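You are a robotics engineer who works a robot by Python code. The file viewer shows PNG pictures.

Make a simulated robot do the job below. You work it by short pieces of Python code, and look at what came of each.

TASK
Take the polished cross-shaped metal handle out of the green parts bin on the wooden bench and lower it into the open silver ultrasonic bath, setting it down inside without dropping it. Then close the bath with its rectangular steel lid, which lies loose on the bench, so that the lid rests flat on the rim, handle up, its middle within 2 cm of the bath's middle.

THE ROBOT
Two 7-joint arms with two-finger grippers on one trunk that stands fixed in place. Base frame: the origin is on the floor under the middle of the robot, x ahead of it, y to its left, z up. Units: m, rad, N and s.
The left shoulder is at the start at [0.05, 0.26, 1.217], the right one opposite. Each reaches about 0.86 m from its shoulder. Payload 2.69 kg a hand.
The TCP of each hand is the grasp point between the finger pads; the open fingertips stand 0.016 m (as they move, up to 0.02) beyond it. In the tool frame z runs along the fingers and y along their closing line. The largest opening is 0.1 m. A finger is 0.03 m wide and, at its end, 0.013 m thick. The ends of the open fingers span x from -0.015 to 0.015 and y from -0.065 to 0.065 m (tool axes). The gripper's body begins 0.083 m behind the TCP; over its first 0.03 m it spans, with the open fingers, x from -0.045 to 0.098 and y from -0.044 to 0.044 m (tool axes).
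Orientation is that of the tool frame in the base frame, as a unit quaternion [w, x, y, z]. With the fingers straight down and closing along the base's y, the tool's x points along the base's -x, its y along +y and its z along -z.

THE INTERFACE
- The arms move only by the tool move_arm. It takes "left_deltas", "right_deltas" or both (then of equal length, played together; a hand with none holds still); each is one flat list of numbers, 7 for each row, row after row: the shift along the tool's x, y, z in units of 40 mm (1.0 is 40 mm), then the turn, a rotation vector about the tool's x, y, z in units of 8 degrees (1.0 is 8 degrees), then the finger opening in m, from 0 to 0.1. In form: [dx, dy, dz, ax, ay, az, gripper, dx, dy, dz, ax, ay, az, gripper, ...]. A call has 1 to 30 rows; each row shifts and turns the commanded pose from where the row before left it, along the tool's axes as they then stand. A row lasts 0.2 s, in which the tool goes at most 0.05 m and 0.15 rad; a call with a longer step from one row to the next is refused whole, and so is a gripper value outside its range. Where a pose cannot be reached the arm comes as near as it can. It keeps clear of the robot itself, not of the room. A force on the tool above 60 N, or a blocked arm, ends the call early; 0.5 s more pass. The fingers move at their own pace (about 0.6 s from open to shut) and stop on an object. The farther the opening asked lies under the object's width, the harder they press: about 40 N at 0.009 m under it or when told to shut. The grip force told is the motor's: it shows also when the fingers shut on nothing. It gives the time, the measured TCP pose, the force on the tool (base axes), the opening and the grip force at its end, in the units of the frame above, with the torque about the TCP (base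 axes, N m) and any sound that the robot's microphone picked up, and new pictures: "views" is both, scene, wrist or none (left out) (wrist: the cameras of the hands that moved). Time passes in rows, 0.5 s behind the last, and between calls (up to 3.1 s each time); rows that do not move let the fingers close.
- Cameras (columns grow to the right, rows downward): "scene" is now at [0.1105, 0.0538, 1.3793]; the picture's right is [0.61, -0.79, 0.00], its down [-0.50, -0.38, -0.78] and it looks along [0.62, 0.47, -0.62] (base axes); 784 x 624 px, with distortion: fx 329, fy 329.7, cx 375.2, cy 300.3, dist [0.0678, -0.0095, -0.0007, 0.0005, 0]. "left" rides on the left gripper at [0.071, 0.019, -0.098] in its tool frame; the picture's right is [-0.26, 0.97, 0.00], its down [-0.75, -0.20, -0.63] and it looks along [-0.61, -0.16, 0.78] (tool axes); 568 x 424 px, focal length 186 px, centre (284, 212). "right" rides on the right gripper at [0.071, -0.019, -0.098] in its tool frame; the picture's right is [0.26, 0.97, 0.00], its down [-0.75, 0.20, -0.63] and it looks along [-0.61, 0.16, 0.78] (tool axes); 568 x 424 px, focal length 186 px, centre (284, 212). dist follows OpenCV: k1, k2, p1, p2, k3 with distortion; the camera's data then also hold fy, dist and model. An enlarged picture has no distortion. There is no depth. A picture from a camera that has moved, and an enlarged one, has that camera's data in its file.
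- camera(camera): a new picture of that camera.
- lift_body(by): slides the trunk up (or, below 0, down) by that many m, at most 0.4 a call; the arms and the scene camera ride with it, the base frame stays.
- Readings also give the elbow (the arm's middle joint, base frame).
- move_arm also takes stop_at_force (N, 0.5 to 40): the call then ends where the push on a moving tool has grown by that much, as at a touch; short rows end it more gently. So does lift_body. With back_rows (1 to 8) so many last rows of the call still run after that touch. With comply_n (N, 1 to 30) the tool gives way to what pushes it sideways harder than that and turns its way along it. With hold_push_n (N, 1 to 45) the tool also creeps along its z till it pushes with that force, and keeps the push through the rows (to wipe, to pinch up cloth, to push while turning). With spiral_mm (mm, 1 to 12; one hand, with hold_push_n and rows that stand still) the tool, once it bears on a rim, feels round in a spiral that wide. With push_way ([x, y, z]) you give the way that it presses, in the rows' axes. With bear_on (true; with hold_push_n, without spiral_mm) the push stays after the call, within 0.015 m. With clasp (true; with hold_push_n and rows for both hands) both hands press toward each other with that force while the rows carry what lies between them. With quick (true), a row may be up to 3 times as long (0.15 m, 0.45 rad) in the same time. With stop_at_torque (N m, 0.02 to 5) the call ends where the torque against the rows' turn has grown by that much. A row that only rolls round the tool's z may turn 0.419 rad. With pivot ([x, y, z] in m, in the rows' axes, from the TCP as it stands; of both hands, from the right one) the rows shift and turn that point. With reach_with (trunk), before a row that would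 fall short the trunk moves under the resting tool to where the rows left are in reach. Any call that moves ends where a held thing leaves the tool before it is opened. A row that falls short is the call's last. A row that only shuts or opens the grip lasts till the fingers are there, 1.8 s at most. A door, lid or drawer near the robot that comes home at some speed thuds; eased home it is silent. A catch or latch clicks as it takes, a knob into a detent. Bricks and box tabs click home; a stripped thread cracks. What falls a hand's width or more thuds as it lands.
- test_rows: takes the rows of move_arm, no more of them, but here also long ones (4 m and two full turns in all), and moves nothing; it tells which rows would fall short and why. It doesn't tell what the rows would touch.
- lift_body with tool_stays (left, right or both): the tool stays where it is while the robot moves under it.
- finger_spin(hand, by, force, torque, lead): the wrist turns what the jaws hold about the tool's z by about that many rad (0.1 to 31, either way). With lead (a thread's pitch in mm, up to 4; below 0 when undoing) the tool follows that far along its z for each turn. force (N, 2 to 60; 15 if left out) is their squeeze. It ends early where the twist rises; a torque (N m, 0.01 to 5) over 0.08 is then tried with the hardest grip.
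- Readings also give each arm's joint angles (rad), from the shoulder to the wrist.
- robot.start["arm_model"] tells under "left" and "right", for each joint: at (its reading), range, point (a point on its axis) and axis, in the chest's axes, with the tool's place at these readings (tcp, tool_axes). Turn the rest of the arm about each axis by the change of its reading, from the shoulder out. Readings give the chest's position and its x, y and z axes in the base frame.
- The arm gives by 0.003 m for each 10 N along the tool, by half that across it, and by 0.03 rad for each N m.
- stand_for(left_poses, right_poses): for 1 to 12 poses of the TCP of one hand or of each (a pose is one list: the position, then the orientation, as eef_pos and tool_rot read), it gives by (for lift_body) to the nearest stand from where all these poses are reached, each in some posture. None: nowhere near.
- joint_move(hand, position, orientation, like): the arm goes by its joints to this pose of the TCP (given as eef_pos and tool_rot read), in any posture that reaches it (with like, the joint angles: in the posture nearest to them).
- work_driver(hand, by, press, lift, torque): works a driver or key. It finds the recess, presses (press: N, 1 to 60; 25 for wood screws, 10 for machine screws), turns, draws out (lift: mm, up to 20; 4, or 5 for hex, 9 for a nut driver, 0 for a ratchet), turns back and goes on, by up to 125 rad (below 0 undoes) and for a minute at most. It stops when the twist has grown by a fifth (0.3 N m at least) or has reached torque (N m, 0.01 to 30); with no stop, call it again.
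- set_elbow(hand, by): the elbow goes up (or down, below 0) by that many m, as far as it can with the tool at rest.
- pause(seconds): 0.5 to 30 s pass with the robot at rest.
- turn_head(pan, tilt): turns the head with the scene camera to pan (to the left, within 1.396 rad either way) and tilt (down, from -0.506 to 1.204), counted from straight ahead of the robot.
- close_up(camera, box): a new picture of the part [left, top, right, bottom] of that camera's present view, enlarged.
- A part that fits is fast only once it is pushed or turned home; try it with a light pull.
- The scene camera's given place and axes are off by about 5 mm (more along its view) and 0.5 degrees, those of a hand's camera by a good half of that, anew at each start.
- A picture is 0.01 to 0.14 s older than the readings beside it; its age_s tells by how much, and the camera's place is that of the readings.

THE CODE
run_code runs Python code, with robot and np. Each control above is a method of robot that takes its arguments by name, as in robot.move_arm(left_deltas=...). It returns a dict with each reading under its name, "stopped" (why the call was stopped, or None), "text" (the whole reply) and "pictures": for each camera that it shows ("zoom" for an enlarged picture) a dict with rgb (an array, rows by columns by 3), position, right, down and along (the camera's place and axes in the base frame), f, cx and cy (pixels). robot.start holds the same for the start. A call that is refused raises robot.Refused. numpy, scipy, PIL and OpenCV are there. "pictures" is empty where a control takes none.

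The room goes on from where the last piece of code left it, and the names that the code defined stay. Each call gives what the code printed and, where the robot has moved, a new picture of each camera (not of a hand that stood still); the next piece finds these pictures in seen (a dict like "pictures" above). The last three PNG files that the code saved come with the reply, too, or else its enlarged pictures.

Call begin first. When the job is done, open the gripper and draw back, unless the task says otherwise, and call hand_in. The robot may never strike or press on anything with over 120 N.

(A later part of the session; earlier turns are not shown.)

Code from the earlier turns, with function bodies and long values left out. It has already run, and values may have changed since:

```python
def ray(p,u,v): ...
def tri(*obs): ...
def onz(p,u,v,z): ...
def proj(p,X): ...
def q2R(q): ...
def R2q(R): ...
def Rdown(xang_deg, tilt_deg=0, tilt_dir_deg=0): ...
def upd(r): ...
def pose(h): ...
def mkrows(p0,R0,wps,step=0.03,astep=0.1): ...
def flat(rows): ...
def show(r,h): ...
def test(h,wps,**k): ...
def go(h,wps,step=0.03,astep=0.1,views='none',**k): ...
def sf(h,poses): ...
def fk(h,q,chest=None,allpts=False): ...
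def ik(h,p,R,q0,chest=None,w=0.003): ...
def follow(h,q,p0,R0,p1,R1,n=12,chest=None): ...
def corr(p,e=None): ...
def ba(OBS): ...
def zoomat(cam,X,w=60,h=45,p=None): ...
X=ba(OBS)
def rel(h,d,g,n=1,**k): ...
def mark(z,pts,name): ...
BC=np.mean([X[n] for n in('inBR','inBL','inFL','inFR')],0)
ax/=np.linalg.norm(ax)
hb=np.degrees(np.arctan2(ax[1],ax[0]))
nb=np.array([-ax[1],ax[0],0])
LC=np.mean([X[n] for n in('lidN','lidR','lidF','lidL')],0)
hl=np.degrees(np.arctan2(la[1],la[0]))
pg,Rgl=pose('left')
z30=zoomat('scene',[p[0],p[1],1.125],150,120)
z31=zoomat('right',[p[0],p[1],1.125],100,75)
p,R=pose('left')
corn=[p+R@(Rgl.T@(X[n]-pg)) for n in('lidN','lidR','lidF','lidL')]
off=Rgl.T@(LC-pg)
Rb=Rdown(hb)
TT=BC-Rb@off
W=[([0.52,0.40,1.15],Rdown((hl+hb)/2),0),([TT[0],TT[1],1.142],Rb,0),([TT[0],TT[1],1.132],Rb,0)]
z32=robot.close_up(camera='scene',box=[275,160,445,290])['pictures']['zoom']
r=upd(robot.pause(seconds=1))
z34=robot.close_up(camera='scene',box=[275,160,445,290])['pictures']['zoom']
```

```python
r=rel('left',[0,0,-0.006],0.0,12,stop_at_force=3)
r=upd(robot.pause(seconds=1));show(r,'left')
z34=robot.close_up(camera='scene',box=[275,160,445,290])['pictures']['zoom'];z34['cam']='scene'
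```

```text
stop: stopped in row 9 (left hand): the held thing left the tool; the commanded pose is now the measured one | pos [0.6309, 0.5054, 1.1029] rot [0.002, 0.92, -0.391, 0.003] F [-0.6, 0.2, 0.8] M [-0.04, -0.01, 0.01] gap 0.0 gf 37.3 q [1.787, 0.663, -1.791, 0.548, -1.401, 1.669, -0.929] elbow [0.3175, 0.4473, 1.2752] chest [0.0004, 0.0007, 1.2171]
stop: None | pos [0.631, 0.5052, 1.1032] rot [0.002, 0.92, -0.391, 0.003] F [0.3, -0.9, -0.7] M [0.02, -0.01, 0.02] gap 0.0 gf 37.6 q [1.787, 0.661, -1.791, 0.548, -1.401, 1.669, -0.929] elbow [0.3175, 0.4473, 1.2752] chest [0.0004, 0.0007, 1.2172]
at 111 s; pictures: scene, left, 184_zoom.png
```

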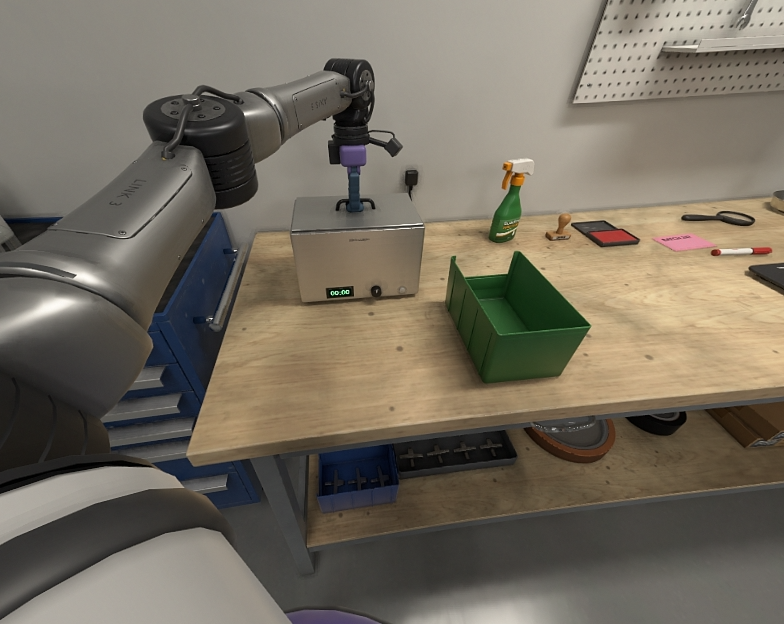

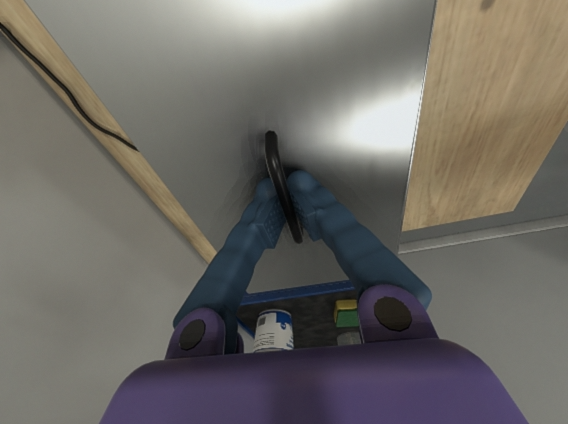

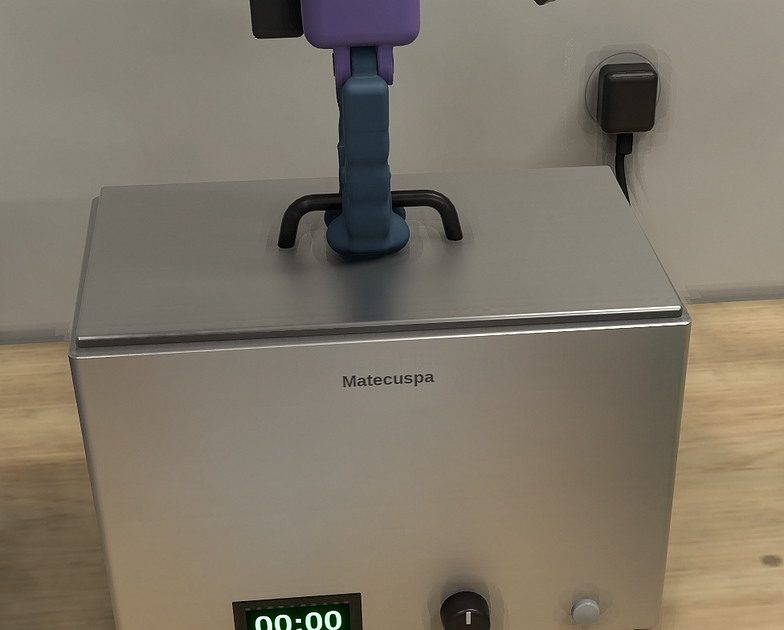

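```python
r=rel('left',[0,0,0],0.02,2)
r=rel('left',[0,0,0],0.045,3)
p,R=pose('left')
W=[([p[0]-0.004,p[1]-0.004,1.14],R,0.045),([p[0]-0.02,p[1]-0.02,1.175],R,0.045)]
t=test('left',W)
r=go('left',W,step=0.008,stop_at_force=5)
W=[([0.59,0.47,1.25],Rdown(hb,10,45),0.1)]
t=test('left',W)
r=go('left',W,step=0.02,views='both')
L14=r['pictures']['left'];L14['cam']='left'
z36=robot.close_up(camera='scene',box=[275,160,445,290])['pictures']['zoom'];z36['cam']='scene'
z37=robot.close_up(camera='left',box=[100,0,420,240])['pictures']['zoom'];z37['cam']='left'
```

```text
stop: None | pos [0.63, 0.5053, 1.1057] rot [0.002, 0.92, -0.391, 0.003] F [-0.7, -1.5, 2.5] M [-0.02, 0.0, -0.02] gap 0.0199 gf 0.2 q [1.791, 0.661, -1.791, 0.548, -1.401, 1.672, -0.929] elbow [0.3162, 0.448, 1.2719] chest [-0.0008, 0.0007, 1.2177]
stop: None | pos [0.6298, 0.5055, 1.1057] rot [0.001, 0.921, -0.39, 0.003] F [-1.3, 0.0, 5.9] M [0.03, 0.04, -0.04] gap 0.0451 gf 0.3 q [1.791, 0.658, -1.791, 0.541, -1.403, 1.674, -0.93] elbow [0.3209, 0.4484, 1.2738] chest [-0.0011, 0.0006, 1.2177]
4 every row is in reach
stop: None | pos [0.6094, 0.4854, 1.1715] rot [0.002, 0.92, -0.391, 0.004] F [-0.3, -0.6, 0.0] M [0.02, 0.02, 0.01] gap 0.0447 gf 0.1 q [1.923, 0.71, -1.778, 0.702, -1.412, 1.784, -0.824] elbow [0.2977, 0.4618, 1.3049] chest [-0.0006, 0.001, 1.2176]
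3 every row is in reach
stop: None | pos [0.5918, 0.4705, 1.2502] rot [-0.08, 0.917, -0.39, 0.034] F [0.0, -0.4, 0.8] M [0.04, 0.0, 0.03] gap 0.0995 gf 0.1 q [2.094, 0.777, -1.775, 0.951, -1.51, 1.815, -0.675] elbow [0.2662, 0.4743, 1.3401] chest [-0.0006, 0.0008, 1.2176]
at 118 s; pictures: scene, left, 192_zoom.png, 193_zoom.png
```

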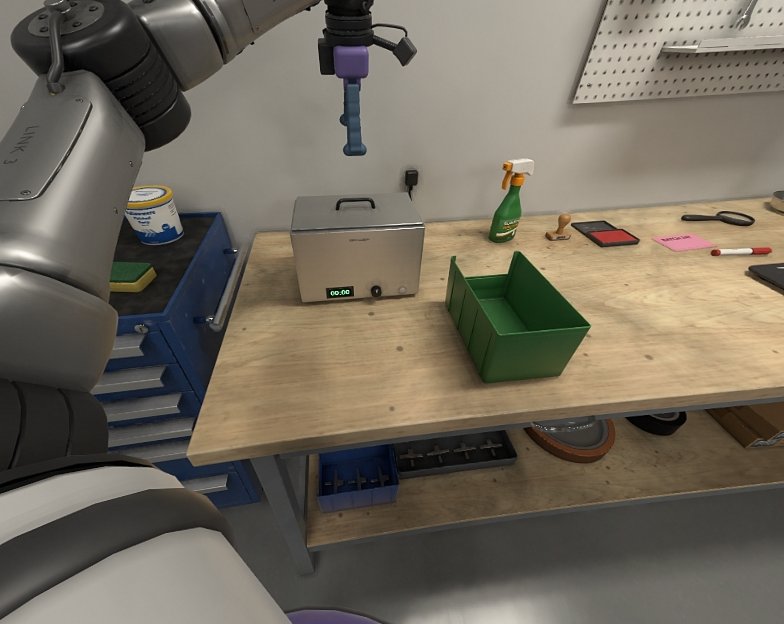

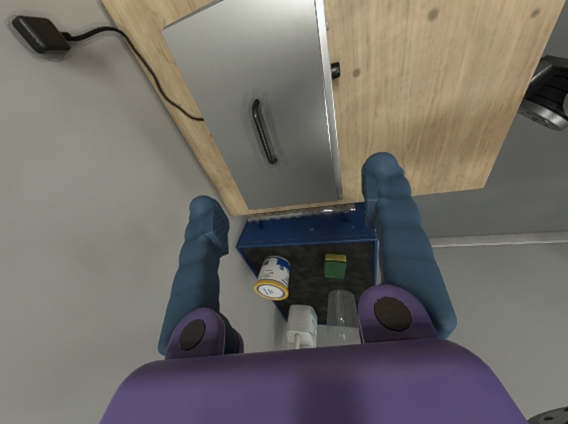

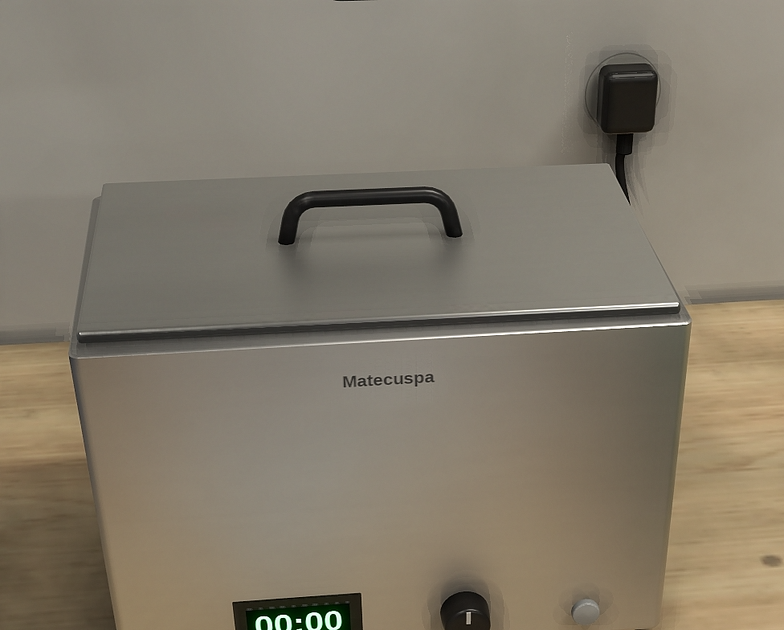

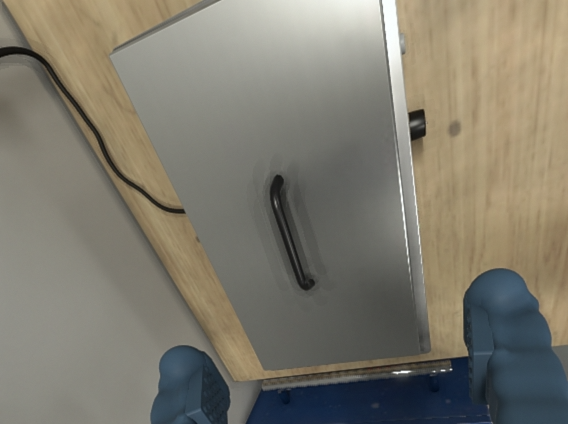

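```python
c36,c37=corr(z36),corr(z37)
f1=tri((c36,286,240),(c37,308,285));f2=tri((c36,454,234),(c37,278,180));print(f1,f2)
m=(f1[0]+f2[0])/2;print('lid middle',m,'off',(m-BC)@ax,(m-BC)@nb)
for n,a,b in(('BR',(610,164),(111,54)),('BL',(104,183),(264,370)),('FL',(79,331),(419,353))): print(n,tri((c36,*a),(c37,*b)))
W=[([0.42,0.42,1.27],Rdown(hb,10,20),0.1)]
t=test('left',W)
r=go('left',W,step=0.025,views='both')
z38=zoomat('right',BC+[0,0,-0.01],70,52)
```

```text
(array([0.6096, 0.5373, 1.0885]), array([0.0009, 0.0009])) (array([0.6634, 0.4778, 1.0882]), array([0., 0.]))
lid middle [0.6365 0.5076 1.0883] off 0.00029779792053373066 0.006487983376357842
BR (array([0.7828, 0.4676, 1.0888]), array([0.0006, 0.0006]))
BL (array([0.6059, 0.6566, 1.0884]), array([0.0007, 0.0007]))
FL (array([0.4873, 0.5424, 1.0875]), array([0.0004, 0.0004]))
7 every row is in reach
stop: None | pos [0.4181, 0.4198, 1.2709] rot [-0.062, 0.918, -0.388, 0.062] F [-0.1, 1.1, 0.6] M [-0.06, 0.0, -0.02] gap 0.0995 gf 0.1 q [2.302, 1.19, -1.669, 1.756, -1.333, 1.99, -0.215] elbow [0.1529, 0.5609, 1.3077] chest [-0.0005, -0.0006, 1.2164]
at 120 s; pictures: scene, left, 198_zoom.png
```

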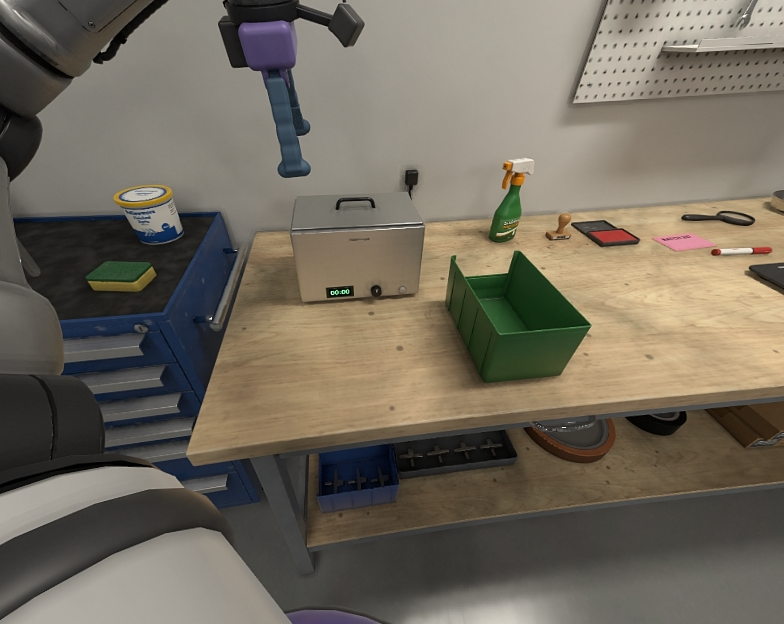

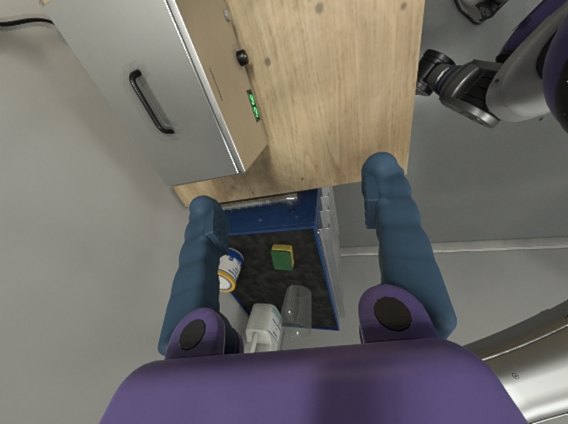

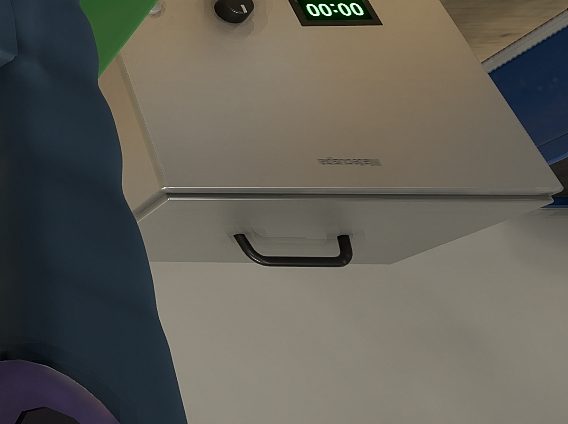

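Request:
hand_in()

```text
Handed in.
```

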